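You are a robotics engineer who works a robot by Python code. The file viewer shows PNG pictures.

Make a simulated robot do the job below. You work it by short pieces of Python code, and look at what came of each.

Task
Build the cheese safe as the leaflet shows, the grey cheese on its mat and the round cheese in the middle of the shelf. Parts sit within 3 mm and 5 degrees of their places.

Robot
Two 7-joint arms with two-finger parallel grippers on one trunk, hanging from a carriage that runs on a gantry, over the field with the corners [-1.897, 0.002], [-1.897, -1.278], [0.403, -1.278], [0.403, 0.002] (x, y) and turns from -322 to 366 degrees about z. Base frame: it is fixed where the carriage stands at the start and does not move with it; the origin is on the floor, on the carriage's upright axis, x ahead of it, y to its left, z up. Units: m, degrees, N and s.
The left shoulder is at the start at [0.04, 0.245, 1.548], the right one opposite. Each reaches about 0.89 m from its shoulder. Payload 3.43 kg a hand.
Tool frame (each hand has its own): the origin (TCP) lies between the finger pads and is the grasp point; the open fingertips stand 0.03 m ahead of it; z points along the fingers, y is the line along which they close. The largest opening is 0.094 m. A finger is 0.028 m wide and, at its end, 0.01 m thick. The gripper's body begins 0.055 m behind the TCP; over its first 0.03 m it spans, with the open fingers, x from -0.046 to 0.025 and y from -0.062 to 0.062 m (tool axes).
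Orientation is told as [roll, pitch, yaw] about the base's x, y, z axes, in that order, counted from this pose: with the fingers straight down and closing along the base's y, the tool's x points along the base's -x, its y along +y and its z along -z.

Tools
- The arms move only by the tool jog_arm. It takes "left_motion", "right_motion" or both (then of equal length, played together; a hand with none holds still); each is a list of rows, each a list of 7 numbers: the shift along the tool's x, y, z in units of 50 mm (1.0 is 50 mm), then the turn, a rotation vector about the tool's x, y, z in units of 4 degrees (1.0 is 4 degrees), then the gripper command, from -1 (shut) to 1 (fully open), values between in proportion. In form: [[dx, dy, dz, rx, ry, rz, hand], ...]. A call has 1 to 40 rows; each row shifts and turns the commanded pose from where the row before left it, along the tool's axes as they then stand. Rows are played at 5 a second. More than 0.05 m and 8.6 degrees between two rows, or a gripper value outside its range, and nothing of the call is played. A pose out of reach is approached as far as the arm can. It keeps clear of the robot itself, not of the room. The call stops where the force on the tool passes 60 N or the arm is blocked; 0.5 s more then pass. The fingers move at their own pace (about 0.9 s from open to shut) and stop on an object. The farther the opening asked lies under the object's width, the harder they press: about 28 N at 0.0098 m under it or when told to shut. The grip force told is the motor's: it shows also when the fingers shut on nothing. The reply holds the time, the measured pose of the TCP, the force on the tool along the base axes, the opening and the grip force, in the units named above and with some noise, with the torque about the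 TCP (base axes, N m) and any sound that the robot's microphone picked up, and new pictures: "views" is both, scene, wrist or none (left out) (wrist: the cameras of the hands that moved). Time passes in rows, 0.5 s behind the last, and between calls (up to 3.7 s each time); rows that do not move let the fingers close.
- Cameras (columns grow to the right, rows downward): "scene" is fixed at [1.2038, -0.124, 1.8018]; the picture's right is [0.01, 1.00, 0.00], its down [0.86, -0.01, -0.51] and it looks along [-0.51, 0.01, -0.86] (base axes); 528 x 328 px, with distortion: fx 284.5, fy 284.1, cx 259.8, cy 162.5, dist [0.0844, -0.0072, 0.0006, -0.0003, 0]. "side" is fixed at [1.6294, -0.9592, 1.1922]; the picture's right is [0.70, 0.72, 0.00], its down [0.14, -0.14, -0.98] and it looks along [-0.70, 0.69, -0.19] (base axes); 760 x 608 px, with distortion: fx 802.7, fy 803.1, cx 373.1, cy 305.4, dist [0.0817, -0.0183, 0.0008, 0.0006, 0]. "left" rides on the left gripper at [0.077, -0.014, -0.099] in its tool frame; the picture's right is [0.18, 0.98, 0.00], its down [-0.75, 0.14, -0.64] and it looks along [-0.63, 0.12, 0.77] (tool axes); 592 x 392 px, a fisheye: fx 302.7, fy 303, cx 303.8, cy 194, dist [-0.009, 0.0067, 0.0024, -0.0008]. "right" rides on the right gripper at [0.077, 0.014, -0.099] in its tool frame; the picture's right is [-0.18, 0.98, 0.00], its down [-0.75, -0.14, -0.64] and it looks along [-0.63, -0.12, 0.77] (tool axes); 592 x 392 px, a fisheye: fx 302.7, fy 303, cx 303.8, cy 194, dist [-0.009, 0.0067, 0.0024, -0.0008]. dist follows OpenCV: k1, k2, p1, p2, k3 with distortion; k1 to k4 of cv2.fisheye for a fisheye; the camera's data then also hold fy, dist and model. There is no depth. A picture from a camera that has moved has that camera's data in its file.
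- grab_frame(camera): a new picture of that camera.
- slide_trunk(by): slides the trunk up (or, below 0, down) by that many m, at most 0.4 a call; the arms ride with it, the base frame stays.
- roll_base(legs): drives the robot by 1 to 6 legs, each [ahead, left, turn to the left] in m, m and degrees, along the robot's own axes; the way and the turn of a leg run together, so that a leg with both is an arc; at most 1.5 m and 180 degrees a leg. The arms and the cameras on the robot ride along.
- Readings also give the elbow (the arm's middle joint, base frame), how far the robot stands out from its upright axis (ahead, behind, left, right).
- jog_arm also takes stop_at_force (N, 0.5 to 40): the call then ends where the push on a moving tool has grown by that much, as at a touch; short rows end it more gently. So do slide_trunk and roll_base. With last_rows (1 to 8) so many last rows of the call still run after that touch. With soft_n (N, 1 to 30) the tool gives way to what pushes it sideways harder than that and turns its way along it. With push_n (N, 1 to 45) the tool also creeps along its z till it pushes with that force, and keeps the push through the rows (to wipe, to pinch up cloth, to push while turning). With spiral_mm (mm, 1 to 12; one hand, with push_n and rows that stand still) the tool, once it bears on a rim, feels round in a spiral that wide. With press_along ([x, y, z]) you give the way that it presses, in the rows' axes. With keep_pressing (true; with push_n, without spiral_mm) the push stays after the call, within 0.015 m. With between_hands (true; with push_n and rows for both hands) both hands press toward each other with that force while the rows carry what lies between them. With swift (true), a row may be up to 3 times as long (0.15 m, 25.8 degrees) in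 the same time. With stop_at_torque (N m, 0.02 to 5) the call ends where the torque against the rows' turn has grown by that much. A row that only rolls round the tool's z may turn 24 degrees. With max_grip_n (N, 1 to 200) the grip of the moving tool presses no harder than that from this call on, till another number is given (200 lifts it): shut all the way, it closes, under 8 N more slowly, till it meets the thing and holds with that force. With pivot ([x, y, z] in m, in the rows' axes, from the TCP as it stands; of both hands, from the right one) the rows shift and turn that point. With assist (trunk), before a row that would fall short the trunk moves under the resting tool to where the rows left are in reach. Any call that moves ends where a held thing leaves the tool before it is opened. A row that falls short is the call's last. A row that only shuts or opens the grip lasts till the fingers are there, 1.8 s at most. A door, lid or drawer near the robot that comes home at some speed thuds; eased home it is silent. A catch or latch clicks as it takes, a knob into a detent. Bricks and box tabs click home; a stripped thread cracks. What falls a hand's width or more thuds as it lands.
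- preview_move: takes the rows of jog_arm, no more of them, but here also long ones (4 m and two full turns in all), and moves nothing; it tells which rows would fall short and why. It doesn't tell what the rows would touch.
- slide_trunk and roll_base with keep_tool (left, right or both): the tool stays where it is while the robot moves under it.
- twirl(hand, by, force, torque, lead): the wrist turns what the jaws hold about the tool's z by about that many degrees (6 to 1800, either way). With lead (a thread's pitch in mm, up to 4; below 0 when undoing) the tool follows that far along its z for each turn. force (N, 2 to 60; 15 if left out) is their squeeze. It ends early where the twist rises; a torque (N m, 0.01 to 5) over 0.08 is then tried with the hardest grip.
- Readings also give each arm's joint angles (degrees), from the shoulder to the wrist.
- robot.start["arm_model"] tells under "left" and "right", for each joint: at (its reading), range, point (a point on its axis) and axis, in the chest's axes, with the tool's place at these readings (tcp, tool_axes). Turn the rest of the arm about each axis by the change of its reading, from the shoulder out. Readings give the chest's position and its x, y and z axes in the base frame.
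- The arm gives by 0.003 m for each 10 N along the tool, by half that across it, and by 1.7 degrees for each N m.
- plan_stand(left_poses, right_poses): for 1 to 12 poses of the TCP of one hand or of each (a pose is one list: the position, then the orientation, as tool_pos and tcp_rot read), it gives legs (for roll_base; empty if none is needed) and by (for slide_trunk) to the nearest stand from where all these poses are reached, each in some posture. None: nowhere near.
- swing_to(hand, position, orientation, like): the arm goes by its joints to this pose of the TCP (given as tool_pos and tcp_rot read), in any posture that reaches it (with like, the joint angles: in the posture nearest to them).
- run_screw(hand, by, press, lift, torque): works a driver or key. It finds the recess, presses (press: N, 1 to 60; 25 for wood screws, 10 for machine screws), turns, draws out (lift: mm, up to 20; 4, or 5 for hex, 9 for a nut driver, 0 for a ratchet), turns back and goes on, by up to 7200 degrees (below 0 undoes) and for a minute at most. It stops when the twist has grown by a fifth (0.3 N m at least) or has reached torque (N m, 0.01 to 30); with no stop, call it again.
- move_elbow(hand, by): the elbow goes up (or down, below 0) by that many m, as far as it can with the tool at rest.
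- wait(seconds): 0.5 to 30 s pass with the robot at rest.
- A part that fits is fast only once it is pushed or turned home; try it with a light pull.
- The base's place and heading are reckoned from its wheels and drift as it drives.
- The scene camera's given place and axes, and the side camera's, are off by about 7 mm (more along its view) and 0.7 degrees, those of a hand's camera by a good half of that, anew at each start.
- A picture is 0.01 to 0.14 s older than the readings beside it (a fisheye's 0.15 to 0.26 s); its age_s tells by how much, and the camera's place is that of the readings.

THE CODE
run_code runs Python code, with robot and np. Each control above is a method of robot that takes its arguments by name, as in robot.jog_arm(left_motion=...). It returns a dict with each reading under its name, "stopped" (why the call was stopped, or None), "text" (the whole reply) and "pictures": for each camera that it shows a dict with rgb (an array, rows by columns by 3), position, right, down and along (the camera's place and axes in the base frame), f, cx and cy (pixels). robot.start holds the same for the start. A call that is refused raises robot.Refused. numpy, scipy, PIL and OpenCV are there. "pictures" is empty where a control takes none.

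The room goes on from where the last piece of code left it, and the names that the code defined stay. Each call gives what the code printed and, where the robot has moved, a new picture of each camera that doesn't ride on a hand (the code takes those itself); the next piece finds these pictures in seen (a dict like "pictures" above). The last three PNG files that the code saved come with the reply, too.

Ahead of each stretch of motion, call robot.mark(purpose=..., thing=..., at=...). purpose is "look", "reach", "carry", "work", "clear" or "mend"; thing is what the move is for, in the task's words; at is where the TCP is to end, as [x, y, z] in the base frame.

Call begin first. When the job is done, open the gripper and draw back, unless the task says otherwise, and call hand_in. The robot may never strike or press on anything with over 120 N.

Request:
begin()

```text
The code runs in /workdir/runs/start0.
clock: 0.0
left_tool_pos: [0.5628, 0.2039, 1.0434]
left_tcp_rot: [0.0, 0.0, 0.0]
left_ft_force: [-0.3, 0.5, -1.0]
left_wrist_torque: [0.0, -0.01, 0.03]
left_opening: 0.0939
left_grip_force: 0.1
left_joint angles: [23.1, -1.8, -4.5, 69.3, 2.2, -92.5, 2.7]
left_elbow: [0.2031, 0.2342, 1.2502]
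right_tool_pos: [0.5714, -0.2908, 1.135]
right_tcp_rot: [-0.1, 0.0, 0.0]
right_ft_force: [0.0, -0.3, 0.0]
right_wrist_torque: [-0.01, 0.05, -0.01]
right_opening: 0.0941
right_grip_force: 0.0
right_joint angles: [29.2, -2.5, 17.9, 76.0, -39.1, -107.1, 23.3]
right_elbow: [0.231, -0.2398, 1.2656]
trunk travel left (down, up): [-0.781, 0.0]
robot x, y, heading: [-0.0013, 0.0011, 0.0]
stands out: [0.623, 0.094, 0.305, 0.372]
chest position: [-0.0001, -0.0011, 1.5472]
chest axes: [[1.0, 0.0, 0.0], [0.0, 1.0, 0.0], [0.0, 0.0, 1.0]]
at 0 s; pictures: scene, side
```

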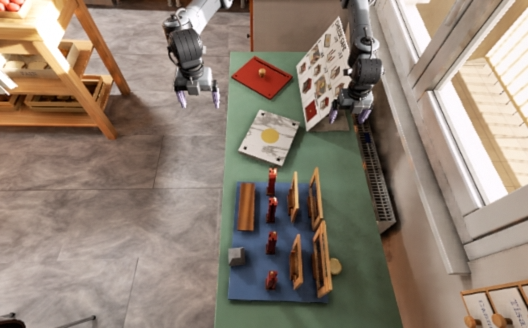

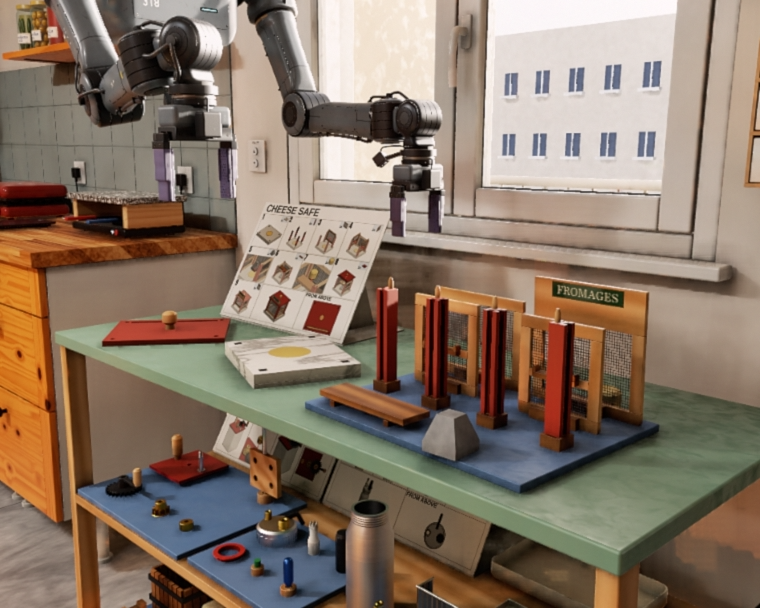

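```python
from PIL import Image
import cv2, json
print(robot.start.keys())
print(robot.start['arm_model'])
P={}
for c in ['scene','side','left','right']:
    r=robot.grab_frame(camera=c)
    p=r['pictures'][c]; P[c]=p
    print(c,{k:v for k,v in p.items() if k!='rgb'})
def save(rgb,name,box=None,s=1):
    im=Image.fromarray(rgb)
    if box: im=im.crop(box)
    if s!=1: im=im.resize((int(im.width*s),int(im.height*s)),Image.LANCZOS)
    im.save(name)
save(P['left']['rgb'],'l.png',s=2);save(P['right']['rgb'],'r.png',s=2);save(P['side']['rgb'],'s.png',(210,190,410,360),6)
```

```text
dict_keys(['stopped', 'text', 'clock', 'left_tool_pos', 'left_tcp_rot', 'left_ft_force', 'left_wrist_torque', 'left_opening', 'left_grip_force', 'left_joint angles', 'left_elbow', 'right_tool_pos', 'right_tcp_rot', 'right_ft_force', 'right_wrist_torque', 'right_opening', 'right_grip_force', 'right_joint angles', 'right_elbow', 'trunk travel left (down, up)', 'robot x, y, heading', 'stands out', 'chest position', 'chest axes', 'pictures', 'arm_model'])
{'left': {'at': [23.11, -1.81, -4.47, 69.32, 2.15, -92.5, 2.67], 'range': [[-66.0, 170.0], [-23.0, 147.0], [-147.0, 147.0], [2.0, 144.0], [-84.0, 84.0], [-115.0, 115.0], [-172.0, 172.0]], 'point': [[0.04, 0.1732, 0.0], [0.04, 0.2462, 0.0], [0.0799, 0.243, -0.0934], [0.2016, 0.233, -0.2991], [0.4847, 0.2092, -0.318], [0.5627, 0.2055, -0.3146], [0.5627, 0.2055, -0.3696]], 'axis': [[0.0, -1.0, 0.0], [0.9197, 0.0, 0.3926], [-0.3924, 0.0316, 0.9193], [-0.0841, -0.9965, -0.0017], [-0.0436, 0.002, 0.999], [-0.0467, -0.9989, 0.0], [0.0, 0.0, 1.0]], 'slides': [False, False, False, False, False, False, False], 'tcp': [0.5627, 0.2055, -0.5046], 'tool_axes': [[-1.0, 0.0, 0.0], [0.0, 1.0, 0.0], [0.0, 0.0, -1.0]]}, 'right': {'at': [29.22, -2.47, 17.87, 75.98, -39.13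, -107.07, 23.26], 'range': [[-66.0, 170.0], [-23.0, 147.0], [-147.0, 147.0], [2.0, 144.0], [-84.0, 84.0], [-115.0, 115.0], [-172.0, 172.0]], 'point': [[0.04, -0.1732, 0.0], [0.04, -0.2462, 0.0], [0.0896, -0.2418, -0.0886], [0.2314, -0.2411, -0.2812], [0.5032, -0.3187, -0.2465], [0.5718, -0.2892, -0.2235], [0.5719, -0.2892, -0.2785]], 'axis': [[0.0, -1.0, 0.0], [-0.8727, 0.0, -0.4882], [0.4878, 0.0432, -0.8719], [-0.2477, -0.9509, -0.1857], [0.2704, 0.1162, -0.9557], [0.395, -0.9187, 0.0001], [0.0007, 0.0002, -1.0]], 'slides': [False, False, False, False, False, False, False], 'tcp': [0.572, -0.2892, -0.4135], 'tool_axes': [[-1.0, -0.0001, -0.0007], [-0.0001, 1.0, 0.0002], [0.0007, 0.0002, -1.0]]}}
scene {'position': array([ 1.2038, -0.124 ,  1.8018]), 'right': array([0.0134, 0.9999, 0.    ]), 'down': array([ 0.8584, -0.0115, -0.5129]), 'along': array([-0.5129,  0.0069, -0.8585]), 'f': 284.5, 'cx': 259.8, 'cy': 162.5, 'fy': 284.1, 'dist': array([ 0.0844, -0.0072,  0.0006, -0.0003,  0.    ]), 'model': 'radial', 'age_s': 0.11}
side {'position': array([ 1.6294, -0.9592,  1.1922]), 'right': array([0.6982, 0.7159, 0.    ]), 'down': array([ 0.1386, -0.1352, -0.9811]), 'along': array([-0.7024,  0.685 , -0.1937]), 'f': 802.7, 'cx': 373.1, 'cy': 305.4, 'fy': 803.1, 'dist': array([ 0.0817, -0.0183,  0.0008,  0.0006,  0.    ]), 'model': 'radial', 'age_s': 0.129}
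left {'position': array([0.4839, 0.1885, 1.1434]), 'right': array([-1.847e-01,  9.828e-01,  6.000e-04]), 'down': array([0.7535, 0.1411, 0.6421]), 'along': array([ 0.6311,  0.1191, -0.7666]), 'f': 302.7, 'cx': 303.8, 'cy': 194.0, 'fy': 303.0, 'dist': array([-0.009 ,  0.0067,  0.0024, -0.0008]), 'model': 'fisheye', 'age_s': 0.185}
right {'position': array([ 0.4939, -0.2758,  1.2335]), 'right': array([1.844e-01, 9.828e-01, 4.000e-04]), 'down': array([ 0.7534, -0.1416,  0.6422]), 'along': array([ 0.6313, -0.1181, -0.7666]), 'f': 302.7, 'cx': 303.8, 'cy': 194.0, 'fy': 303.0, 'dist': array([-0.009 ,  0.0067,  0.0024, -0.0008]), 'model': 'fisheye', 'age_s': 0.23}
at 0 s; pictures: l.png, r.png, s.png
```

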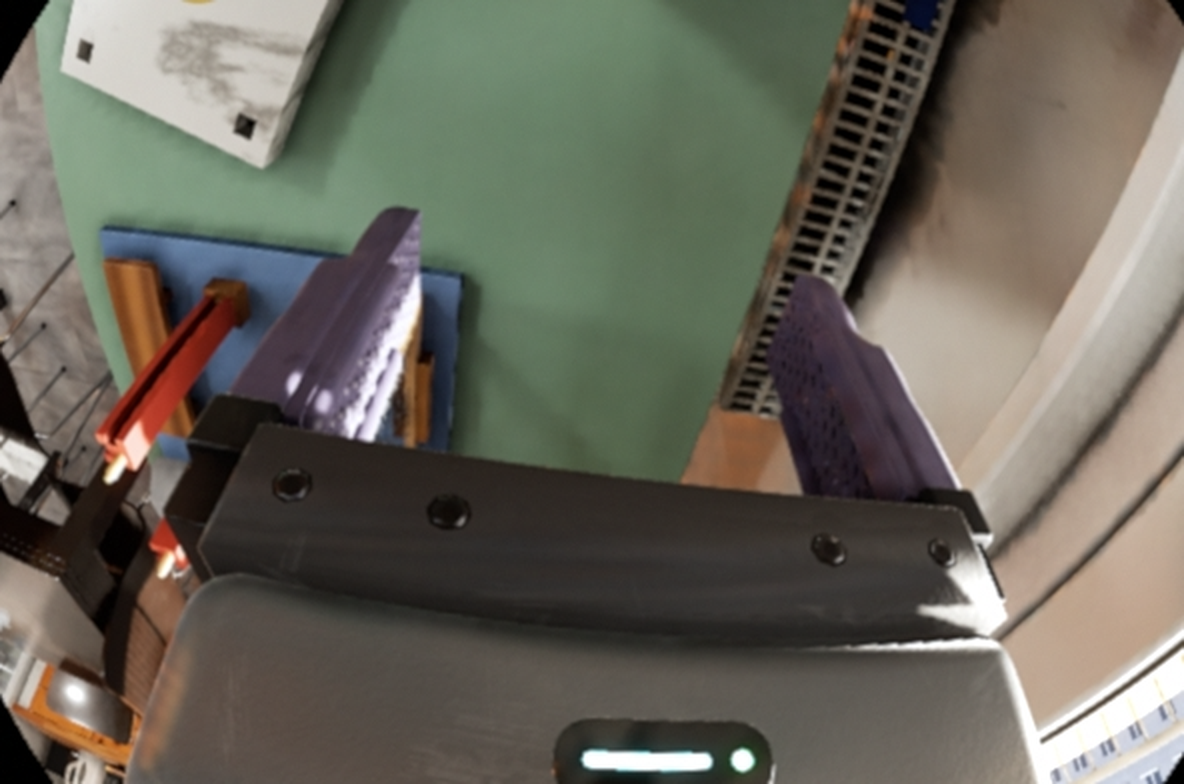

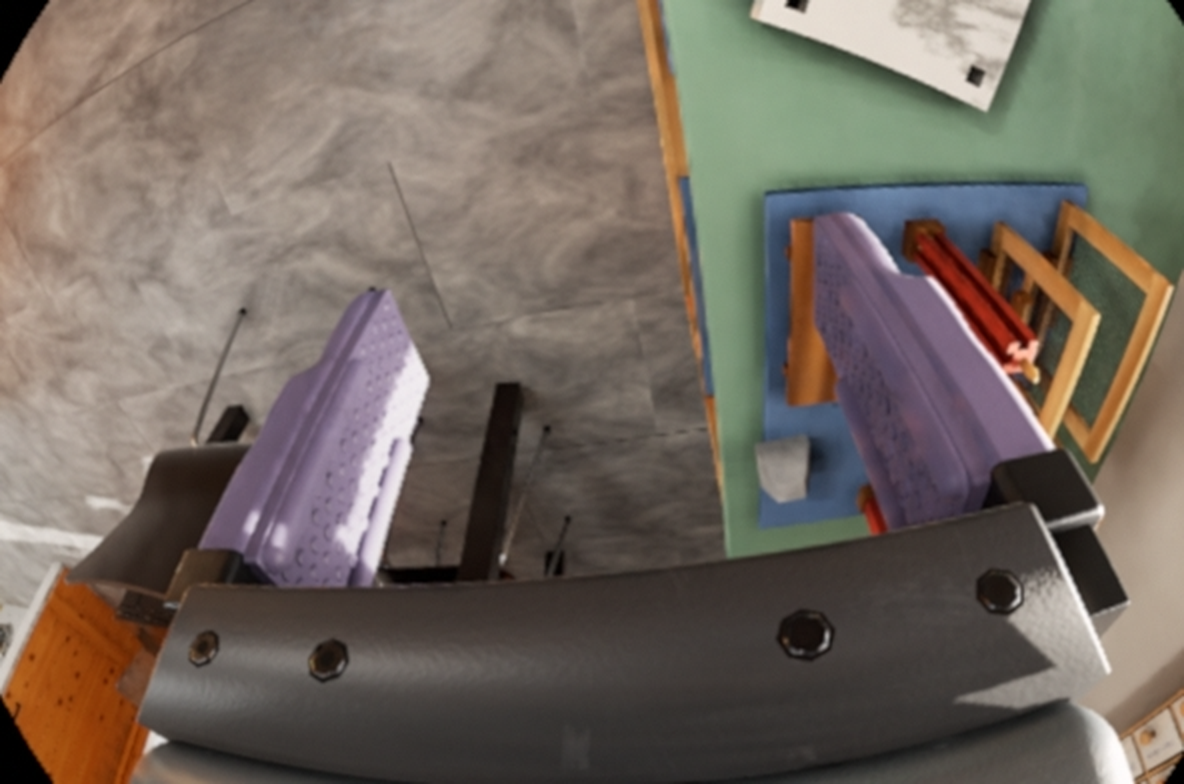

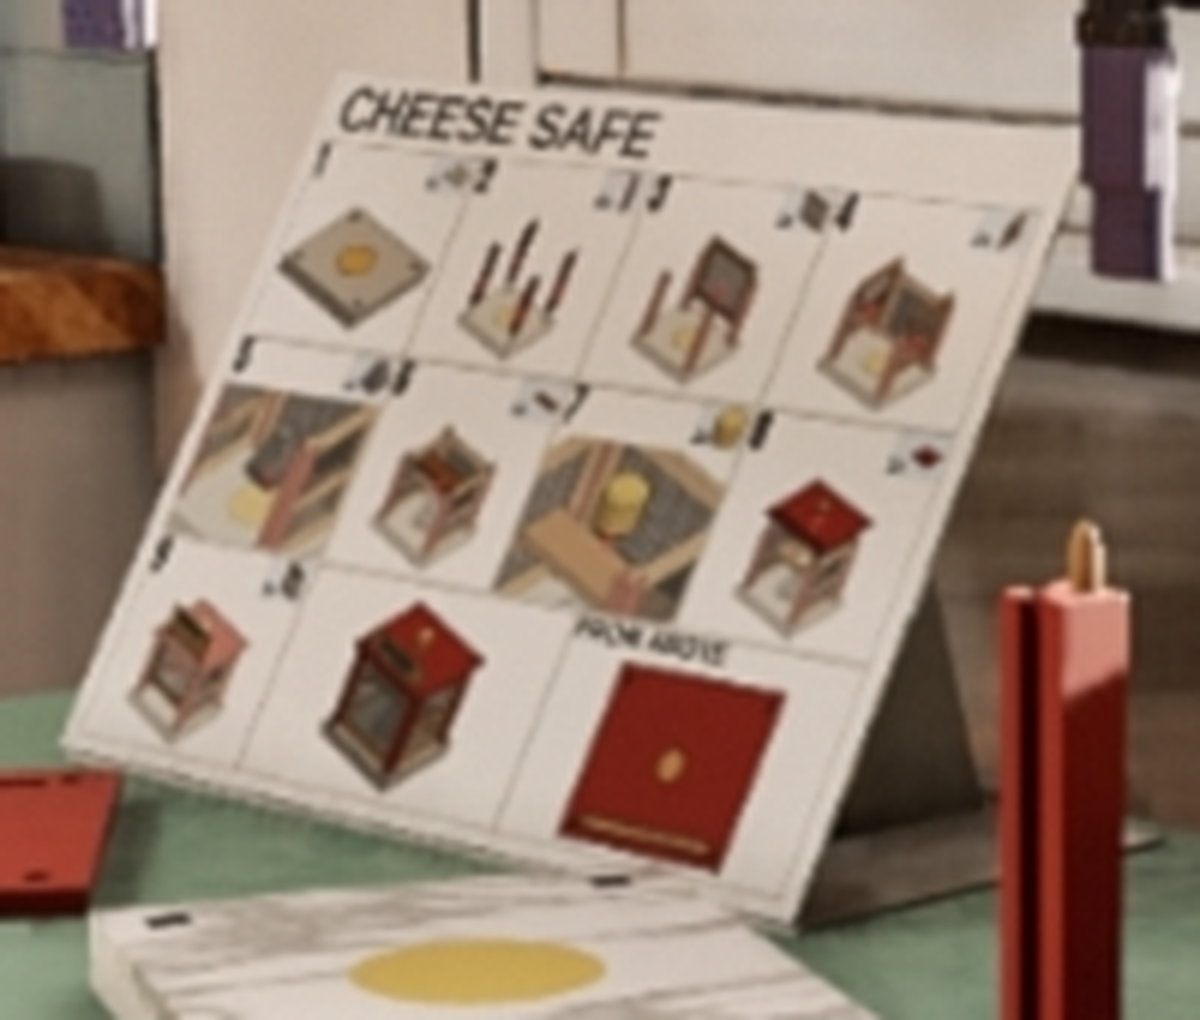

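```python
def avg(c,n=8):
    a=[]
    for i in range(n):
        p=robot.grab_frame(camera=c)['pictures'][c]; a.append(p['rgb'].astype(float))
    p=dict(p); p['rgb']=np.clip(np.mean(a,0),0,255).round().astype(np.uint8); p['f32']=np.mean(a,0)
    return p
S0=avg('scene',12); D0=avg('side',12); L0=avg('left',6); R0=avg('right',6)
save(S0['rgb'],'a.png',(210,150,370,315),7)
save(S0['rgb'],'b.png',(215,10,375,175),7)
save(D0['rgb'],'c.png',(295,260,675,500),4)
```

```text
at 0 s; pictures: a.png, b.png, c.png
```

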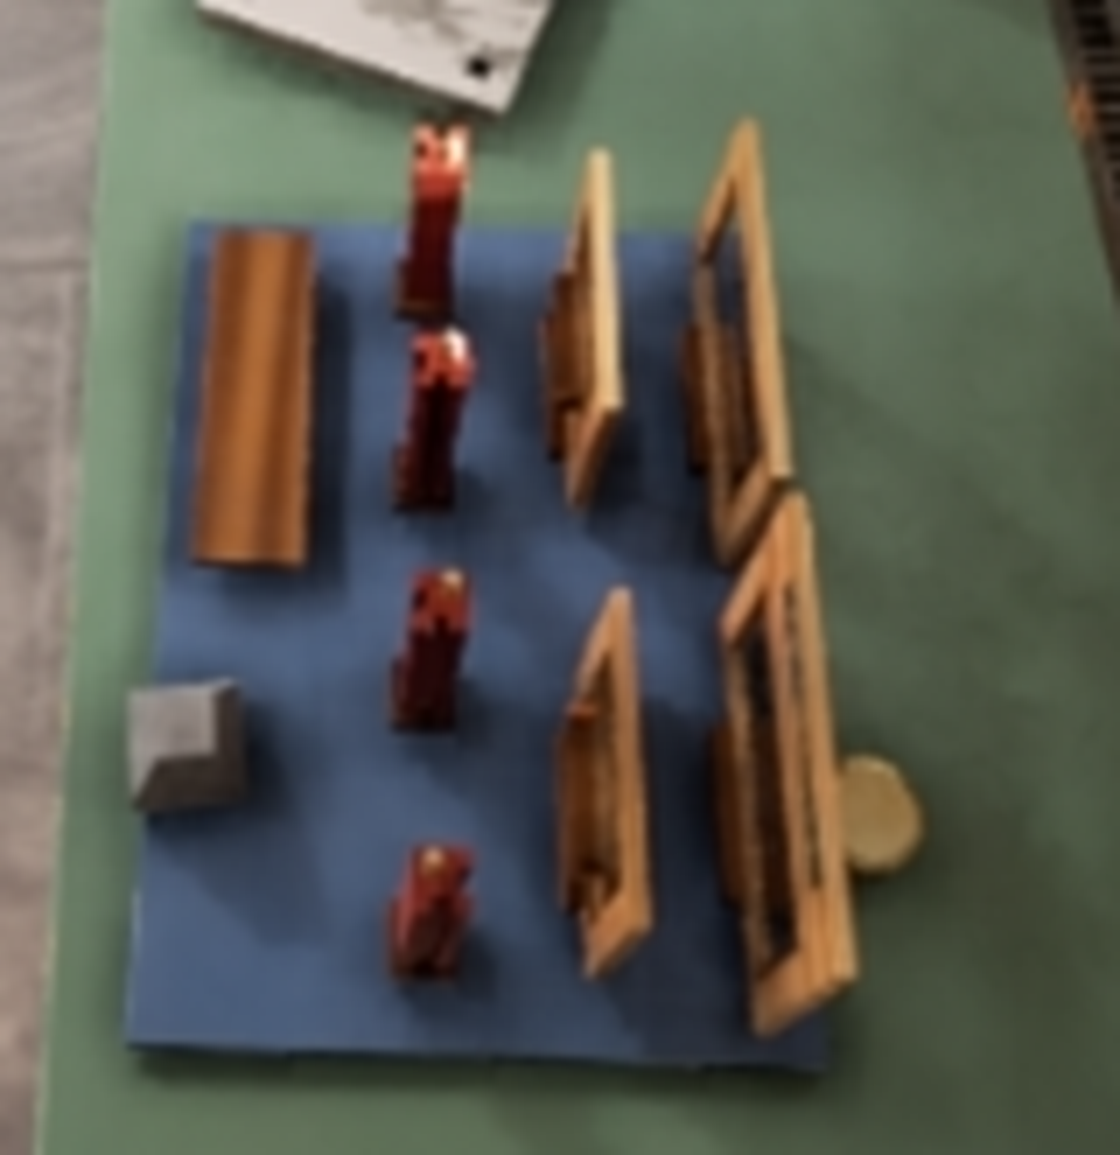

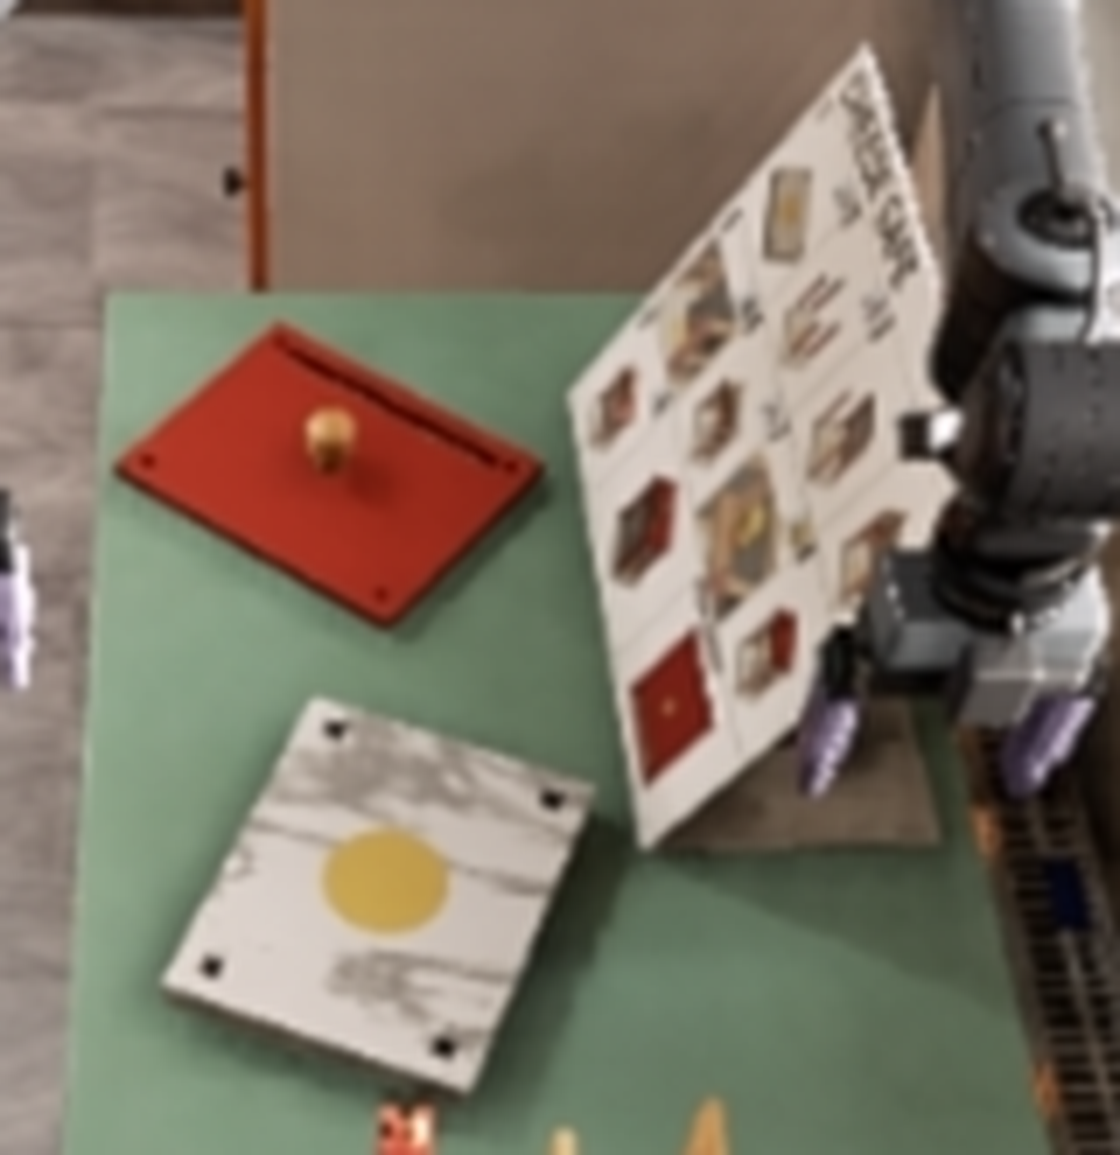

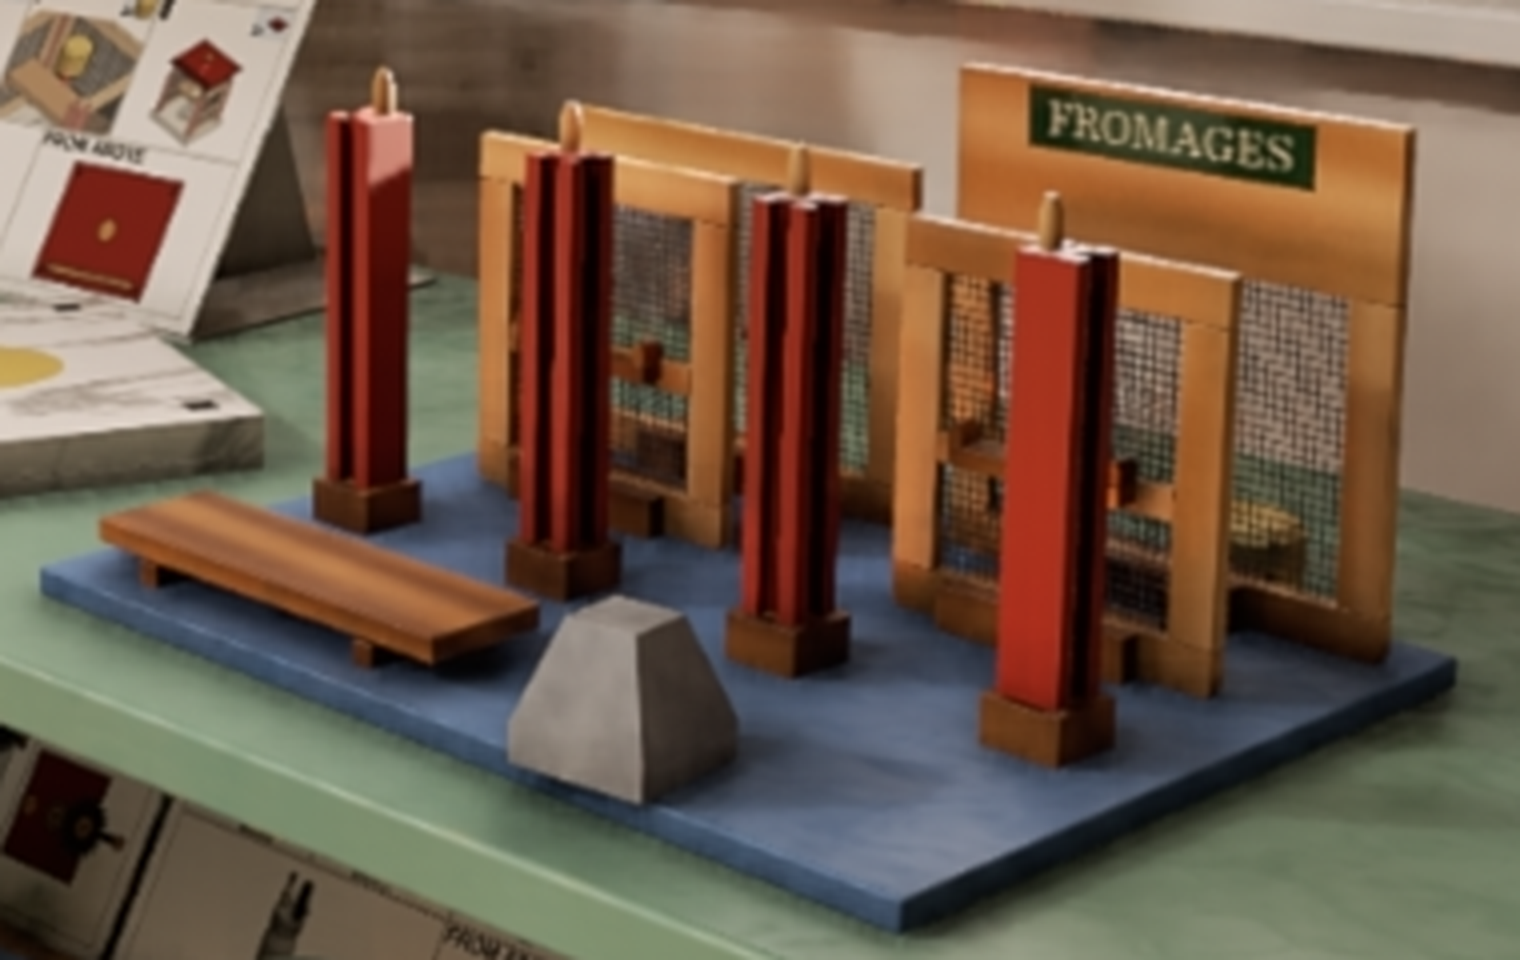

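```python
from scipy.spatial.transform import Rotation as Rot
from scipy.optimize import least_squares
np.set_printoptions(precision=4,suppress=True,linewidth=160)
def Kof(p): return np.array([[p['f'],0,p['cx']],[0,p['fy'],p['cy']],[0,0,1.]])
def Rof(p):
    R=np.array([p['right'],p['down'],p['along']],float).T
    u,s,v=np.linalg.svd(R); return u@v
def ray(p,uv):
    uv=np.array(uv,float).reshape(-1,1,2)
    if p['model']=='fisheye': n=cv2.fisheye.undistortPoints(uv,Kof(p),np.array(p['dist'],float))
    else: n=cv2.undistortPoints(uv,Kof(p),np.array(p['dist'],float))
    n=n.reshape(-1,2); d=np.c_[n,np.ones(len(n))]@Rof(p).T
    return d/np.linalg.norm(d,axis=1)[:,None]
def proj(p,X):
    X=np.array(X,float).reshape(-1,3); c=(X-p['position'])@Rof(p)
    d=np.array(p['dist'],float)
    if p['model']=='fisheye':
        r=np.hypot(c[:,0],c[:,1])+1e-12; th=np.arctan2(r,c[:,2])
        td=th*(1+d[0]*th**2+d[1]*th**4+d[2]*th**6+d[3]*th**8)
        x=c[:,0]/r*td;y=c[:,1]/r*td
    else:
        x0=c[:,0]/c[:,2];y0=c[:,1]/c[:,2];r2=x0**2+y0**2
        k=1+d[0]*r2+d[1]*r2**2+d[4]*r2**3
        x=x0*k+2*d[2]*x0*y0+d[3]*(r2+2*x0**2); y=y0*k+d[2]*(r2+2*y0**2)+2*d[3]*x0*y0
    return np.c_[x*p['f']+p['cx'],y*p['fy']+p['cy']]
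def onz(p,uv,z):
    d=ray(p,uv); o=np.array(p['position']); return o+d*((z-o[2])/d[:,2])[:,None]
def tri(obs):
    A=np.zeros((3,3));b=np.zeros(3);L=[]
    for p,uv in obs:
        d=ray(p,uv)[0];o=np.array(p['position']);M=np.eye(3)-np.outer(d,d);A+=M;b+=M@o;L.append((M,o))
    X=np.linalg.solve(A,b); return X,np.array([np.linalg.norm(M@(X-o)) for M,o in L])
def cr(uv,box,s): return ((uv[0]+.5)/s+box[0]-.5,(uv[1]+.5)/s+box[1]-.5)
A=lambda u,v:cr((u,v),(210,150),7); B=lambda u,v:cr((u,v),(215,10),7); C=lambda u,v:cr((u,v),(295,260),4)
for n,a,c in [('pin1',A(457,135),C(385,70)),('pin2',A(457,335),C(572,102)),('pin3',A(452,577),C(798,145)),('pin4',A(432,857),C(1051,192)),
  ('tray+x-y',A(128,1043),C(902,905)),('tray+x+y',A(828,1066),C(1455,660)),('tray-x-y',A(190,220),C(42,570)),('base',A(503,110),C(262,412)),
  ('shelf',A(193,560),C(432,643)),('shelf',A(303,563),C(538,603)),('shelf',A(215,232),C(100,520))]:
    print(n,*tri([(S0,a),(D0,c)]))
save(D0['rgb'],'c.png',(90,290,390,400),5)
save(D0['rgb'],'d.png',(215,195,395,350),8)
```

```text
pin1 [ 0.7485 -0.0662  0.9917] [0.0041 0.0041]
pin2 [ 0.8498 -0.0703  0.9916] [0.0042 0.0042]
pin3 [ 0.9578 -0.0765  0.9904] [0.005 0.005]
pin4 [ 1.0658 -0.0885  0.9907] [0.0057 0.0057]
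tray+x-y [ 1.1082 -0.2192  0.8025] [0.0065 0.0065]
tray+x+y [1.1209 0.0914 0.8042] [0.0069 0.0069]
tray-x-y [ 0.697  -0.2041  0.8058] [0.0055 0.0055]
base [ 0.6367 -0.0279  0.8229] [0.0039 0.0039]
shelf [ 0.8966 -0.1954  0.8238] [0.0058 0.0058]
shelf [ 0.8986 -0.1413  0.8255] [0.0046 0.0046]
shelf [ 0.7146 -0.1888  0.8263] [0.005 0.005]
at 0 s; pictures: c.png, d.png
```

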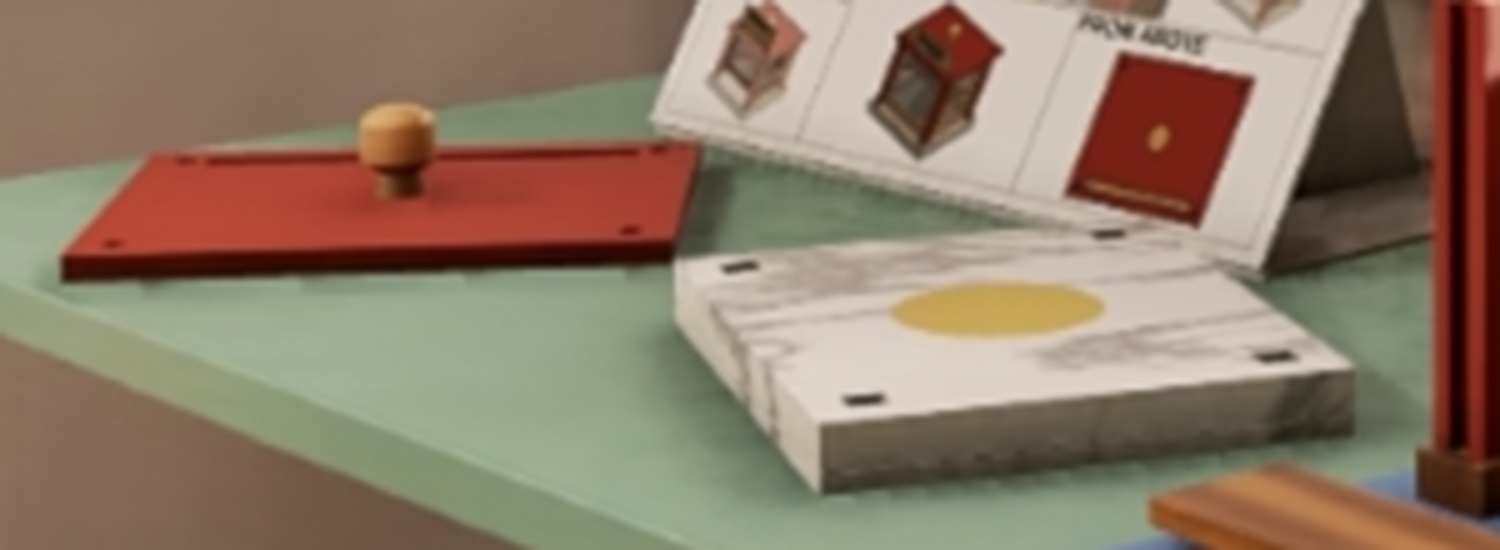

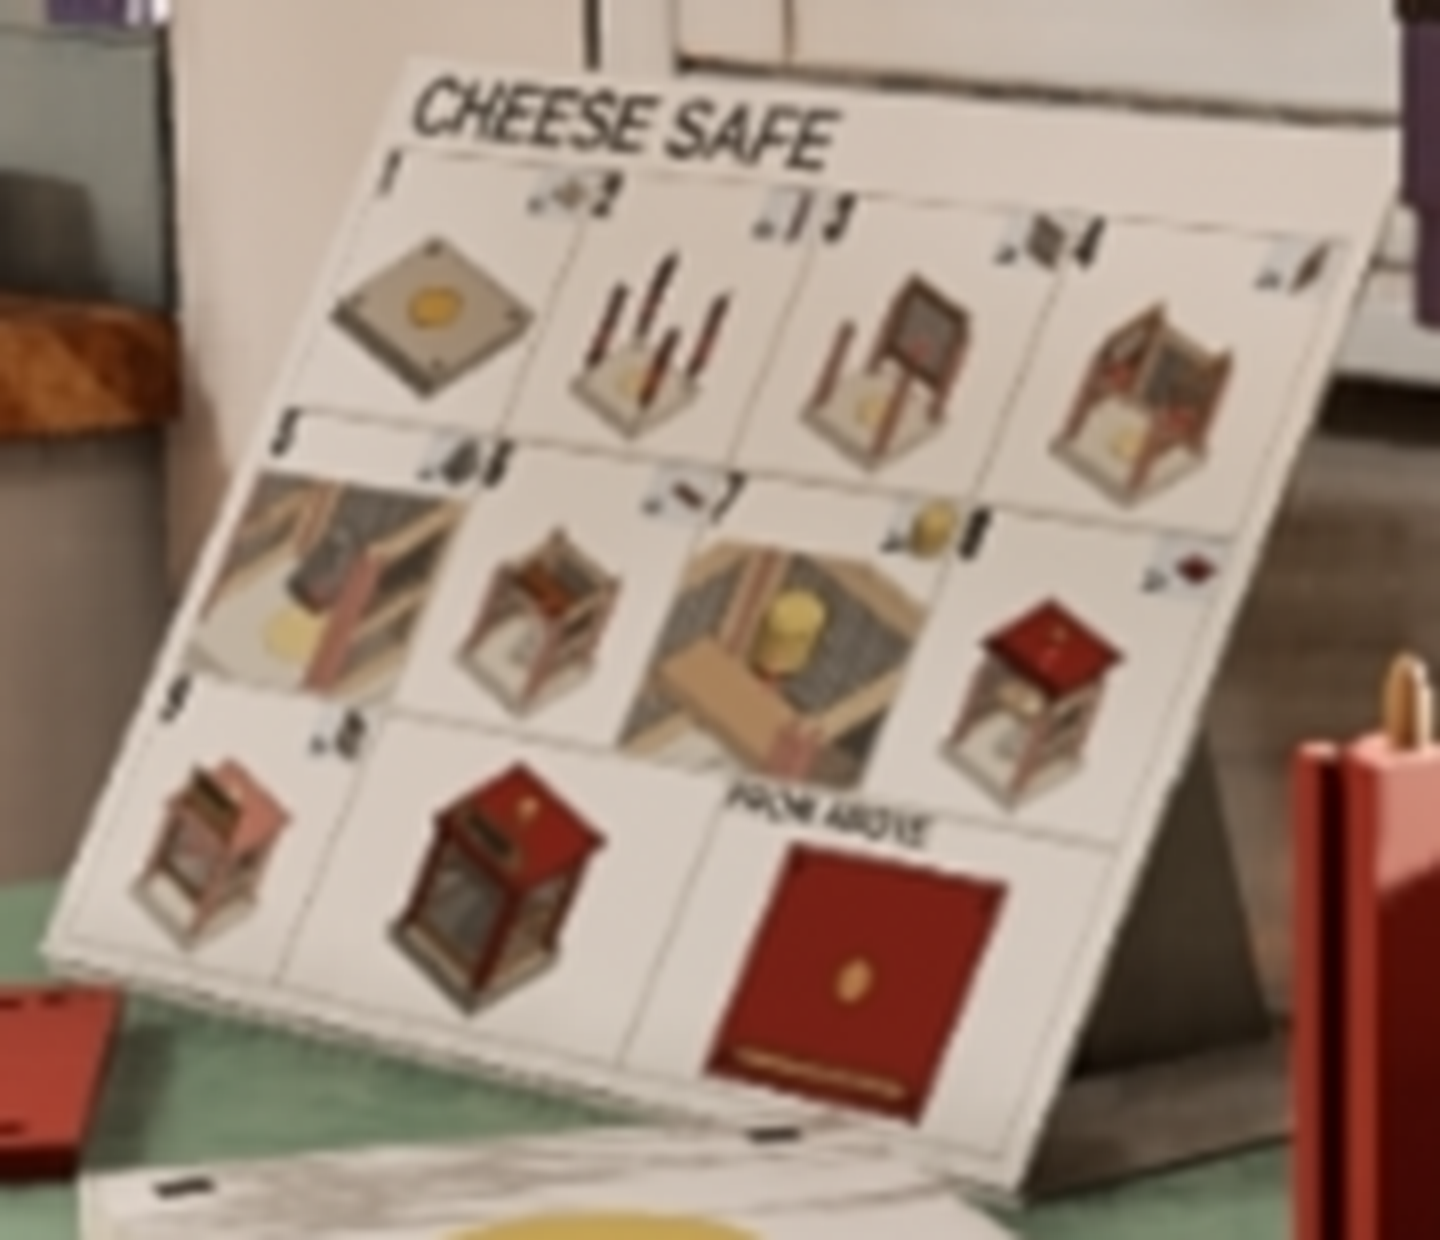

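```python
E=lambda u,v:cr((u,v),(90,290),5); F=lambda u,v:cr((u,v),(215,195),8)
pairs=[('h1',B(335,729),E(740,266)),('h2',B(552,798),E(1108,234)),('h3',B(444,1046),E(1275,356)),('h4',B(210,966),E(864,399)),
('c1',B(315,697),E(676,260)),('c3',B(468,1091),E(1354,367)),('c4',B(163,983),E(820,424)),('mat',B(385,881),E(997,310)),
('r1',B(282,340),E(186,160)),('r2',B(511,466),E(657,149)),('r3',B(381,594),E(630,230)),('r4',B(148,460),E(112,244)),('knob',B(331,430),E(398,110)),
('lf1',B(865,42),F(408,58)),('lf2',B(567,395),F(40,962)),('lf3',B(645,850),F(1018,1198))]
T={}
for n,a,c in pairs:
    T[n],e=tri([(S0,a),(D0,c)]);print(n,T[n],e)
for a,b in [('h1','h2'),('h2','h3'),('h3','h4'),('h4','h1'),('r1','r2'),('r2','r3'),('r3','r4'),('r4','r1')]:
    d=T[b]-T[a];print(a,b,np.linalg.norm(d),np.degrees(np.arctan2(d[1],d[0])))
src=np.float32([F(408,58),F(1422,135),F(1018,1190),F(40,958)])
H=cv2.getPerspectiveTransform(src,np.float32([[0,0],[1400,0],[1400,1150],[0,1150]]))
w=cv2.warpPerspective(D0['f32'],H,(1400,1150),flags=cv2.INTER_LANCZOS4)
save(np.clip(w,0,255).astype(np.uint8),'a.png')
```

```text
h1 [ 0.3701 -0.0989  0.8242] [0.0034 0.0034]
h2 [0.4285 0.035  0.8245] [0.0041 0.0041]
h3 [ 0.6082 -0.0397  0.8233] [0.0048 0.0048]
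h4 [ 0.5503 -0.1752  0.8229] [0.0045 0.0045]
c1 [ 0.3441 -0.1109  0.8244] [0.0039 0.0039]
c3 [ 0.6371 -0.0278  0.8224] [0.004 0.004]
c4 [ 0.5619 -0.2023  0.8222] [0.0049 0.0049]
mat [ 0.4904 -0.0703  0.8239] [0.0043 0.0043]
r1 [-0.0064 -0.1304  0.8125] [0.0038 0.0038]
r2 [0.1242 0.0283 0.8128] [0.0028 0.0028]
r3 [ 0.243  -0.0654  0.8116] [0.0038 0.0038]
r4 [ 0.1135 -0.2252  0.8108] [0.0036 0.0036]
knob [ 0.1252 -0.0987  0.8485] [0.0014 0.0014]
lf1 [0.0421 0.2235 1.0613] [0.001 0.001]
lf2 [0.0467 0.0746 0.8056] [0.0039 0.0039]
lf3 [0.4535 0.0935 0.8027] [0.0045 0.0045]
h1 h2 0.14601831458755832 66.42781522795558
h2 h3 0.19452393798134035 -22.573394011501396
h3 h4 0.14731412736230334 -113.12993477128396
h4 h1 0.19564338248864455 157.04272181418335
r1 r2 0.20554703465428004 50.54612292291271
r2 r3 0.15132099559316736 -38.2365559218061
r3 r4 0.20569187508360473 -129.0199547343667
r4 r1 0.15288040746982984 141.699492551279
at 0 s; pictures: a.png
```

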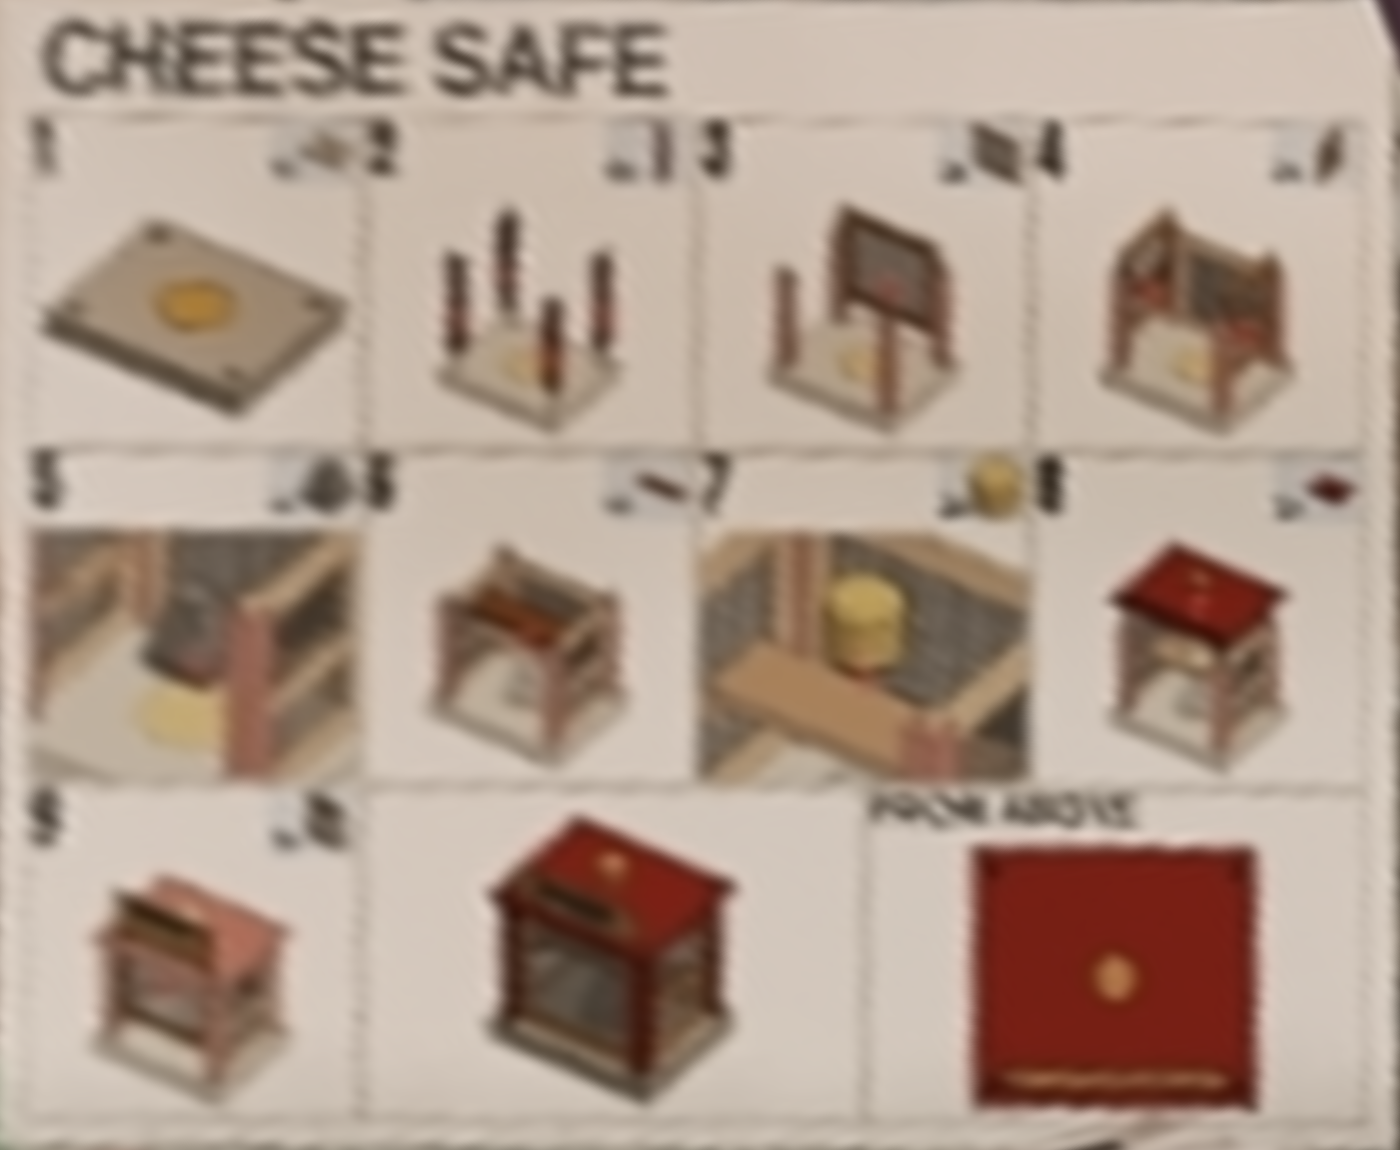

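```python
for n,a,c in [('sA-x',A(600,150),C(488,133)),('sA+x',A(613,408),C(733,180)),('sB-x',A(620,590),C(915,215)),('sB+x',A(642,922),C(1235,275)),
 ('bk-x',A(748,120),C(578,105)),('bk+x',A(783,478),C(917,168)),('dr-x',A(795,495),C(965,66)),('dr+x',A(848,975),C(1412,128)),('grey',A(173,722),C(625,612)),('round',A(872,813),C(1245,522))]:
    T[n],e=tri([(S0,a),(D0,c)]);print(n,T[n],e)
AM=robot.start['arm_model']
def fk(side,q,full=False):
    m=AM[side];R=np.eye(3);t=np.zeros(3);pts=[]
    for i in range(7):
        a=np.array(m['axis'][i]);a=a/np.linalg.norm(a);p=np.array(m['point'][i])
        pts.append(R@p+t)
        th=np.radians(q[i]-m['at'][i]);Kx=np.array([[0,-a[2],a[1]],[a[2],0,-a[0]],[-a[1],a[0],0]])
        Ri=np.eye(3)+np.sin(th)*Kx+(1-np.cos(th))*Kx@Kx
        t=R@(p-Ri@p)+t;R=R@Ri
    out=(R@np.array(m['tcp'])+t,R@np.array(m['tool_axes']).T)
    return out+(np.array(pts),) if full else out
R00=np.diag([-1.,1,-1])
def Rrpy(rpy): return Rot.from_euler('xyz',rpy,degrees=True).as_matrix()@R00
def Rz(a): return Rot.from_euler('z',a,degrees=True).as_matrix()
def ik(side,pos,yaw,stand,q0=None):
    x,y,h,z=stand;Rb=Rz(h);p=Rb.T@(np.array(pos)-[x,y,z]);Rt=Rb.T@Rrpy([0,0,yaw])
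    rg=np.array(AM[side]['range']).copy();mid=rg.mean(1);half=(rg[:,1]-rg[:,0])/2
    rg[6]=[-400,400]
    q0=np.array(AM[side]['at'] if q0 is None else q0,float)
    q0[6]=np.clip((-1 if side=='right' else 1)*(yaw-h),-350,350)
    def f(q):
        a,b=fk(side,q);return np.r_[(a-p)*100,Rot.from_matrix(b@Rt.T).as_rotvec()*30,0.3*((q-mid)/half)[:6]**4]
    s=least_squares(f,q0,bounds=(rg[:,0],rg[:,1]),max_nfev=60,x_scale=30)
    return s.x,np.linalg.norm(s.fun[:6])/100,(half-abs(s.x-mid))[:6].min()
tasks=[((1.07,-.085,.96),0),((1.02,.06,1.22),0),((1.02,.06,.99),0),((1.03,.11,.83),0),((.98,-.2,.83),90),((.8,0,1.16),0),((.37,-.1,.97),67),((.43,.035,1.16),-23),((.49,-.07,.85),67),((.46,-.137,1.22),-23),((.12,-.1,.85),60)]
for st in [(.403,-.55,90,1.547),(.403,-.5,75,1.5),(.403,-.45,60,1.547),(.403,-.45,60,1.45),(.35,-.35,45,1.5),(.403,-.4,70,1.5),(.3,-.2,30,1.5)]:
    print(st,[ '%.0f/%.0f'%(r[1]*1000,r[2]) for r in [ik('right',p,y,st) for p,y in tasks]])
```

```text
sA-x [0.7378 0.0053 0.956 ] [0.0044 0.0044]
sA+x [0.8701 0.0006 0.955 ] [0.0043 0.0043]
sB-x [ 0.954  -0.0025  0.9544] [0.0061 0.0061]
sB+x [ 1.084  -0.0055  0.9532] [0.0062 0.0062]
bk-x [0.7229 0.0785 0.9571] [0.0047 0.0047]
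bk+x [0.9035 0.0727 0.9544] [0.0045 0.0045]
dr-x [0.9271 0.0669 0.9983] [0.005 0.005]
dr+x [1.1084 0.0617 0.9975] [0.0062 0.0062]
grey [ 0.9838 -0.1991  0.8573] [0.0072 0.0072]
round [1.0203 0.1228 0.8258] [0.0071 0.0071]
(0.403, -0.55, 90, 1.547) ['13/9', '0/24', '62/8', '178/8', '0/25', '0/5', '0/18', '0/11', '0/19', '46/0', '138/0']
(0.403, -0.5, 75, 1.5) ['0/17', '0/21', '52/8', '161/8', '0/38', '0/0', '0/8', '0/1', '0/16', '74/0', '143/0']
(0.403, -0.45, 60, 1.547) ['35/8', '18/8', '86/8', '201/8', '11/9', '0/8', '0/4', '39/0', '5/0', '43/0', '168/0']
(0.403, -0.45, 60, 1.45) ['0/24', '8/9', '50/8', '151/8', '0/38', '20/0', '0/5', '43/0', '0/12', '105/0', '139/0']
(0.35, -0.35, 45, 1.5) ['39/8', '25/8', '79/8', '185/8', '4/9', '0/1', '0/16', '6/0', '0/18', '82/0', '79/0']
(0.403, -0.4, 70, 1.5) ['0/36', '0/4', '2/10', '113/8', '0/41', '26/0', '0/16', '6/0', '0/25', '82/0', '113/0']
(0.3, -0.2, 30, 1.5) ['59/8', '21/8', '76/8', '178/8', '29/8', '9/0', '0/21', '36/0', '0/34', '77/0', '0/10']
at 0 s; pictures: none, as the robot has not moved
```

```python
import time
t0=time.time()
xs=np.arange(0.2,0.76,0.05);ys=np.arange(0.25,-0.8,-0.1)
for z in [0.84,0.97,1.15,1.22]:
    print('z',z,'y:',ys)
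    for x in xs:
        row=[]
        for y in ys:
            q,e,m=ik('right',(x,y,z),0,(0,0,0,1.547))
            row.append('%3.0f'%m if e<0.001 else '  .')
        print('%.2f'%x,' '.join(row))
print(time.time()-t0)
```

```text
z 0.84 y: [ 0.25  0.15  0.05 -0.05 -0.15 -0.25 -0.35 -0.45 -0.55 -0.65 -0.75]
0.20   .   9  27  42  54  50  40  42  41  36   .
0.25   .   5  25  40  50  51  46  42  43  31   .
0.30   .   .  21  36  46  46  44  41  45   .   .
0.35   .   .  16  32  43  43  42  43  35   .   .
0.40   .   .   7  26  38  42  43  40  20   .   .
0.45   .   .   .  18  32  39  38  28   .   .   .
0.50   .   .   .   .  19  26  19   .   .   .   .
0.55   .   .   .   .   .   .   .   .   .   .   .
0.60   .   .   .   .   .   .   .   .   .   .   .
0.65   .   .   .   .   .   .   .   .   .   .   .
0.70   .   .   .   .   .   .   .   .   .   .   .
0.75   .   .   .   .   .   .   .   .   .   .   .
z 0.97 y: [ 0.25  0.15  0.05 -0.05 -0.15 -0.25 -0.35 -0.45 -0.55 -0.65 -0.75]
0.20   .  17  28  30  31  29  18  12  21  32  38
0.25   .  14  27  29  32  27  17  16  25  34  34
0.30   .  11  22  28  29  24  19  21  30  36  31
0.35   .   8  19  25  27  24  22  26  32  37   .
0.40   .   5  18  23  25  25  26  31  35  37   .
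0.45   .   .  16  23  26  28  31  35  37  27   .
0.50   .   .  11  23  28  31  34  36  33   .   .
0.55   .   .   .  19  28  34  36  33   .   .   .
0.60   .   .   .   .  22  29  28   .   .   .   .
0.65   .   .   .   .   .   .   .   .   .   .   .
0.70   .   .   .   .   .   .   .   .   .   .   .
0.75   .   .   .   .   .   .   .   .   .   .   .
z 1.15 y: [ 0.25  0.15  0.05 -0.05 -0.15 -0.25 -0.35 -0.45 -0.55 -0.65 -0.75]
0.20   0   0   .   0   1   .   1   0   .   1   7
0.25   .   1   .   .   2   3   1   .   .   2   8
0.30   .   2   .   .   .   0   .   .   .   3  10
0.35   .   4   0   .   .   .   .   .   1   5  13
0.40   .   5   2   .   .   .   .   0   3   8  25
0.45   .   1   4   1   0   .   0   2   5  11  26
0.50   .   .   8   4   2   2   2   5   9  21   .
0.55   .   .   6   8   6   5   6   9  14  25   .
0.60   .   .   5  12  10   9  11  14  27   .   .
0.65   .   .   .  13  21  21  25  26   .   .   .
0.70   .   .   .   .  17  24  20   .   .   .   .
0.75   .   .   .   .   .   .   .   .   .   .   .
z 1.22 y: [ 0.25  0.15  0.05 -0.05 -0.15 -0.25 -0.35 -0.45 -0.55 -0.65 -0.75]
0.20   .   .   .   .   .   .   .   .   .   .   .
0.25   .   .   .   .   .   .   .   .   .   .   .
0.30   .   .   .   .   .   .   .   .   .   .   1
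0.35   .   .   .   .   .   .   .   .   .   .   4
0.40   .   .   .   .   .   .   .   .   .   .   8
0.45   .   0   .   .   .   .   .   .   .   2  23
0.50   .   .   .   .   .   .   .   .   .   7  24
0.55   .   .   3   .   .   .   .   .   4  23   .
0.60   .   .   3   4   1   0   1   4  16   .   .
0.65   .   .   2   9   7   6   8  21  24   .   .
0.70   .   .   .   8  19  22  23   .   .   .   .
0.75   .   .   .   .   .   .   .   .   .   .   .
20.47947859764099
at 0 s; pictures: none, as the robot has not moved
```

```python
rs=[robot.grab_frame(camera='right') for i in range(20)]
print(rs[0].keys()); print(rs[0]['text'])
for k in ['position','along','right']:
    a=np.array([r['pictures']['right'][k] for r in rs]);print(k,a.mean(0),a.std(0))
from PIL import ImageDraw
def overlay(p,name,pts=None,lines=None,box=None,s=2,col=(0,255,255),gam=1):
    rgb=p['rgb'] if gam==1 else (255*(p.get('f32',p['rgb'])/255.)**gam).astype(np.uint8)
    im=Image.fromarray(rgb);box=box or (0,0,im.width,im.height)
    im=im.crop(box);im=im.resize((int(im.width*s),int(im.height*s)),Image.LANCZOS);d=ImageDraw.Draw(im)
    f=lambda X:(proj(p,X)+.5-box[:2])*s-.5
    if pts is not None:
        for u,v in f(pts): d.ellipse([u-2,v-2,u+2,v+2],outline=col)
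    for a,b in (lines or []):
        d.line([tuple(x) for x in f(np.linspace(a,b,12))],fill=col)
    if name: im.save(name)
    return im
tp=np.array(robot.start['right_tool_pos'])
pts=[tp+R00@[x,y,0.03] for x in(-.014,.014) for y in(-.057,-.047,.047,.057)]
overlay(R0,'a.png',pts)
tp=np.array(robot.start['left_tool_pos'])
pts=[tp+R00@[x,y,0.03] for x in(-.014,.014) for y in(-.057,-.047,.047,.057)]
overlay(L0,'b.png',pts)
save(D0['rgb'],'c.png',(130,80,470,250),4)
```

```text
dict_keys(['stopped', 'text', 'taken', 'pictures'])
taken
position [ 0.4939 -0.2758  1.2335] [0. 0. 0.]
along [ 0.6313 -0.1181 -0.7666] [0. 0. 0.]
right [0.1844 0.9828 0.0004] [0. 0. 0.]
at 0 s; pictures: a.png, b.png, c.png
```

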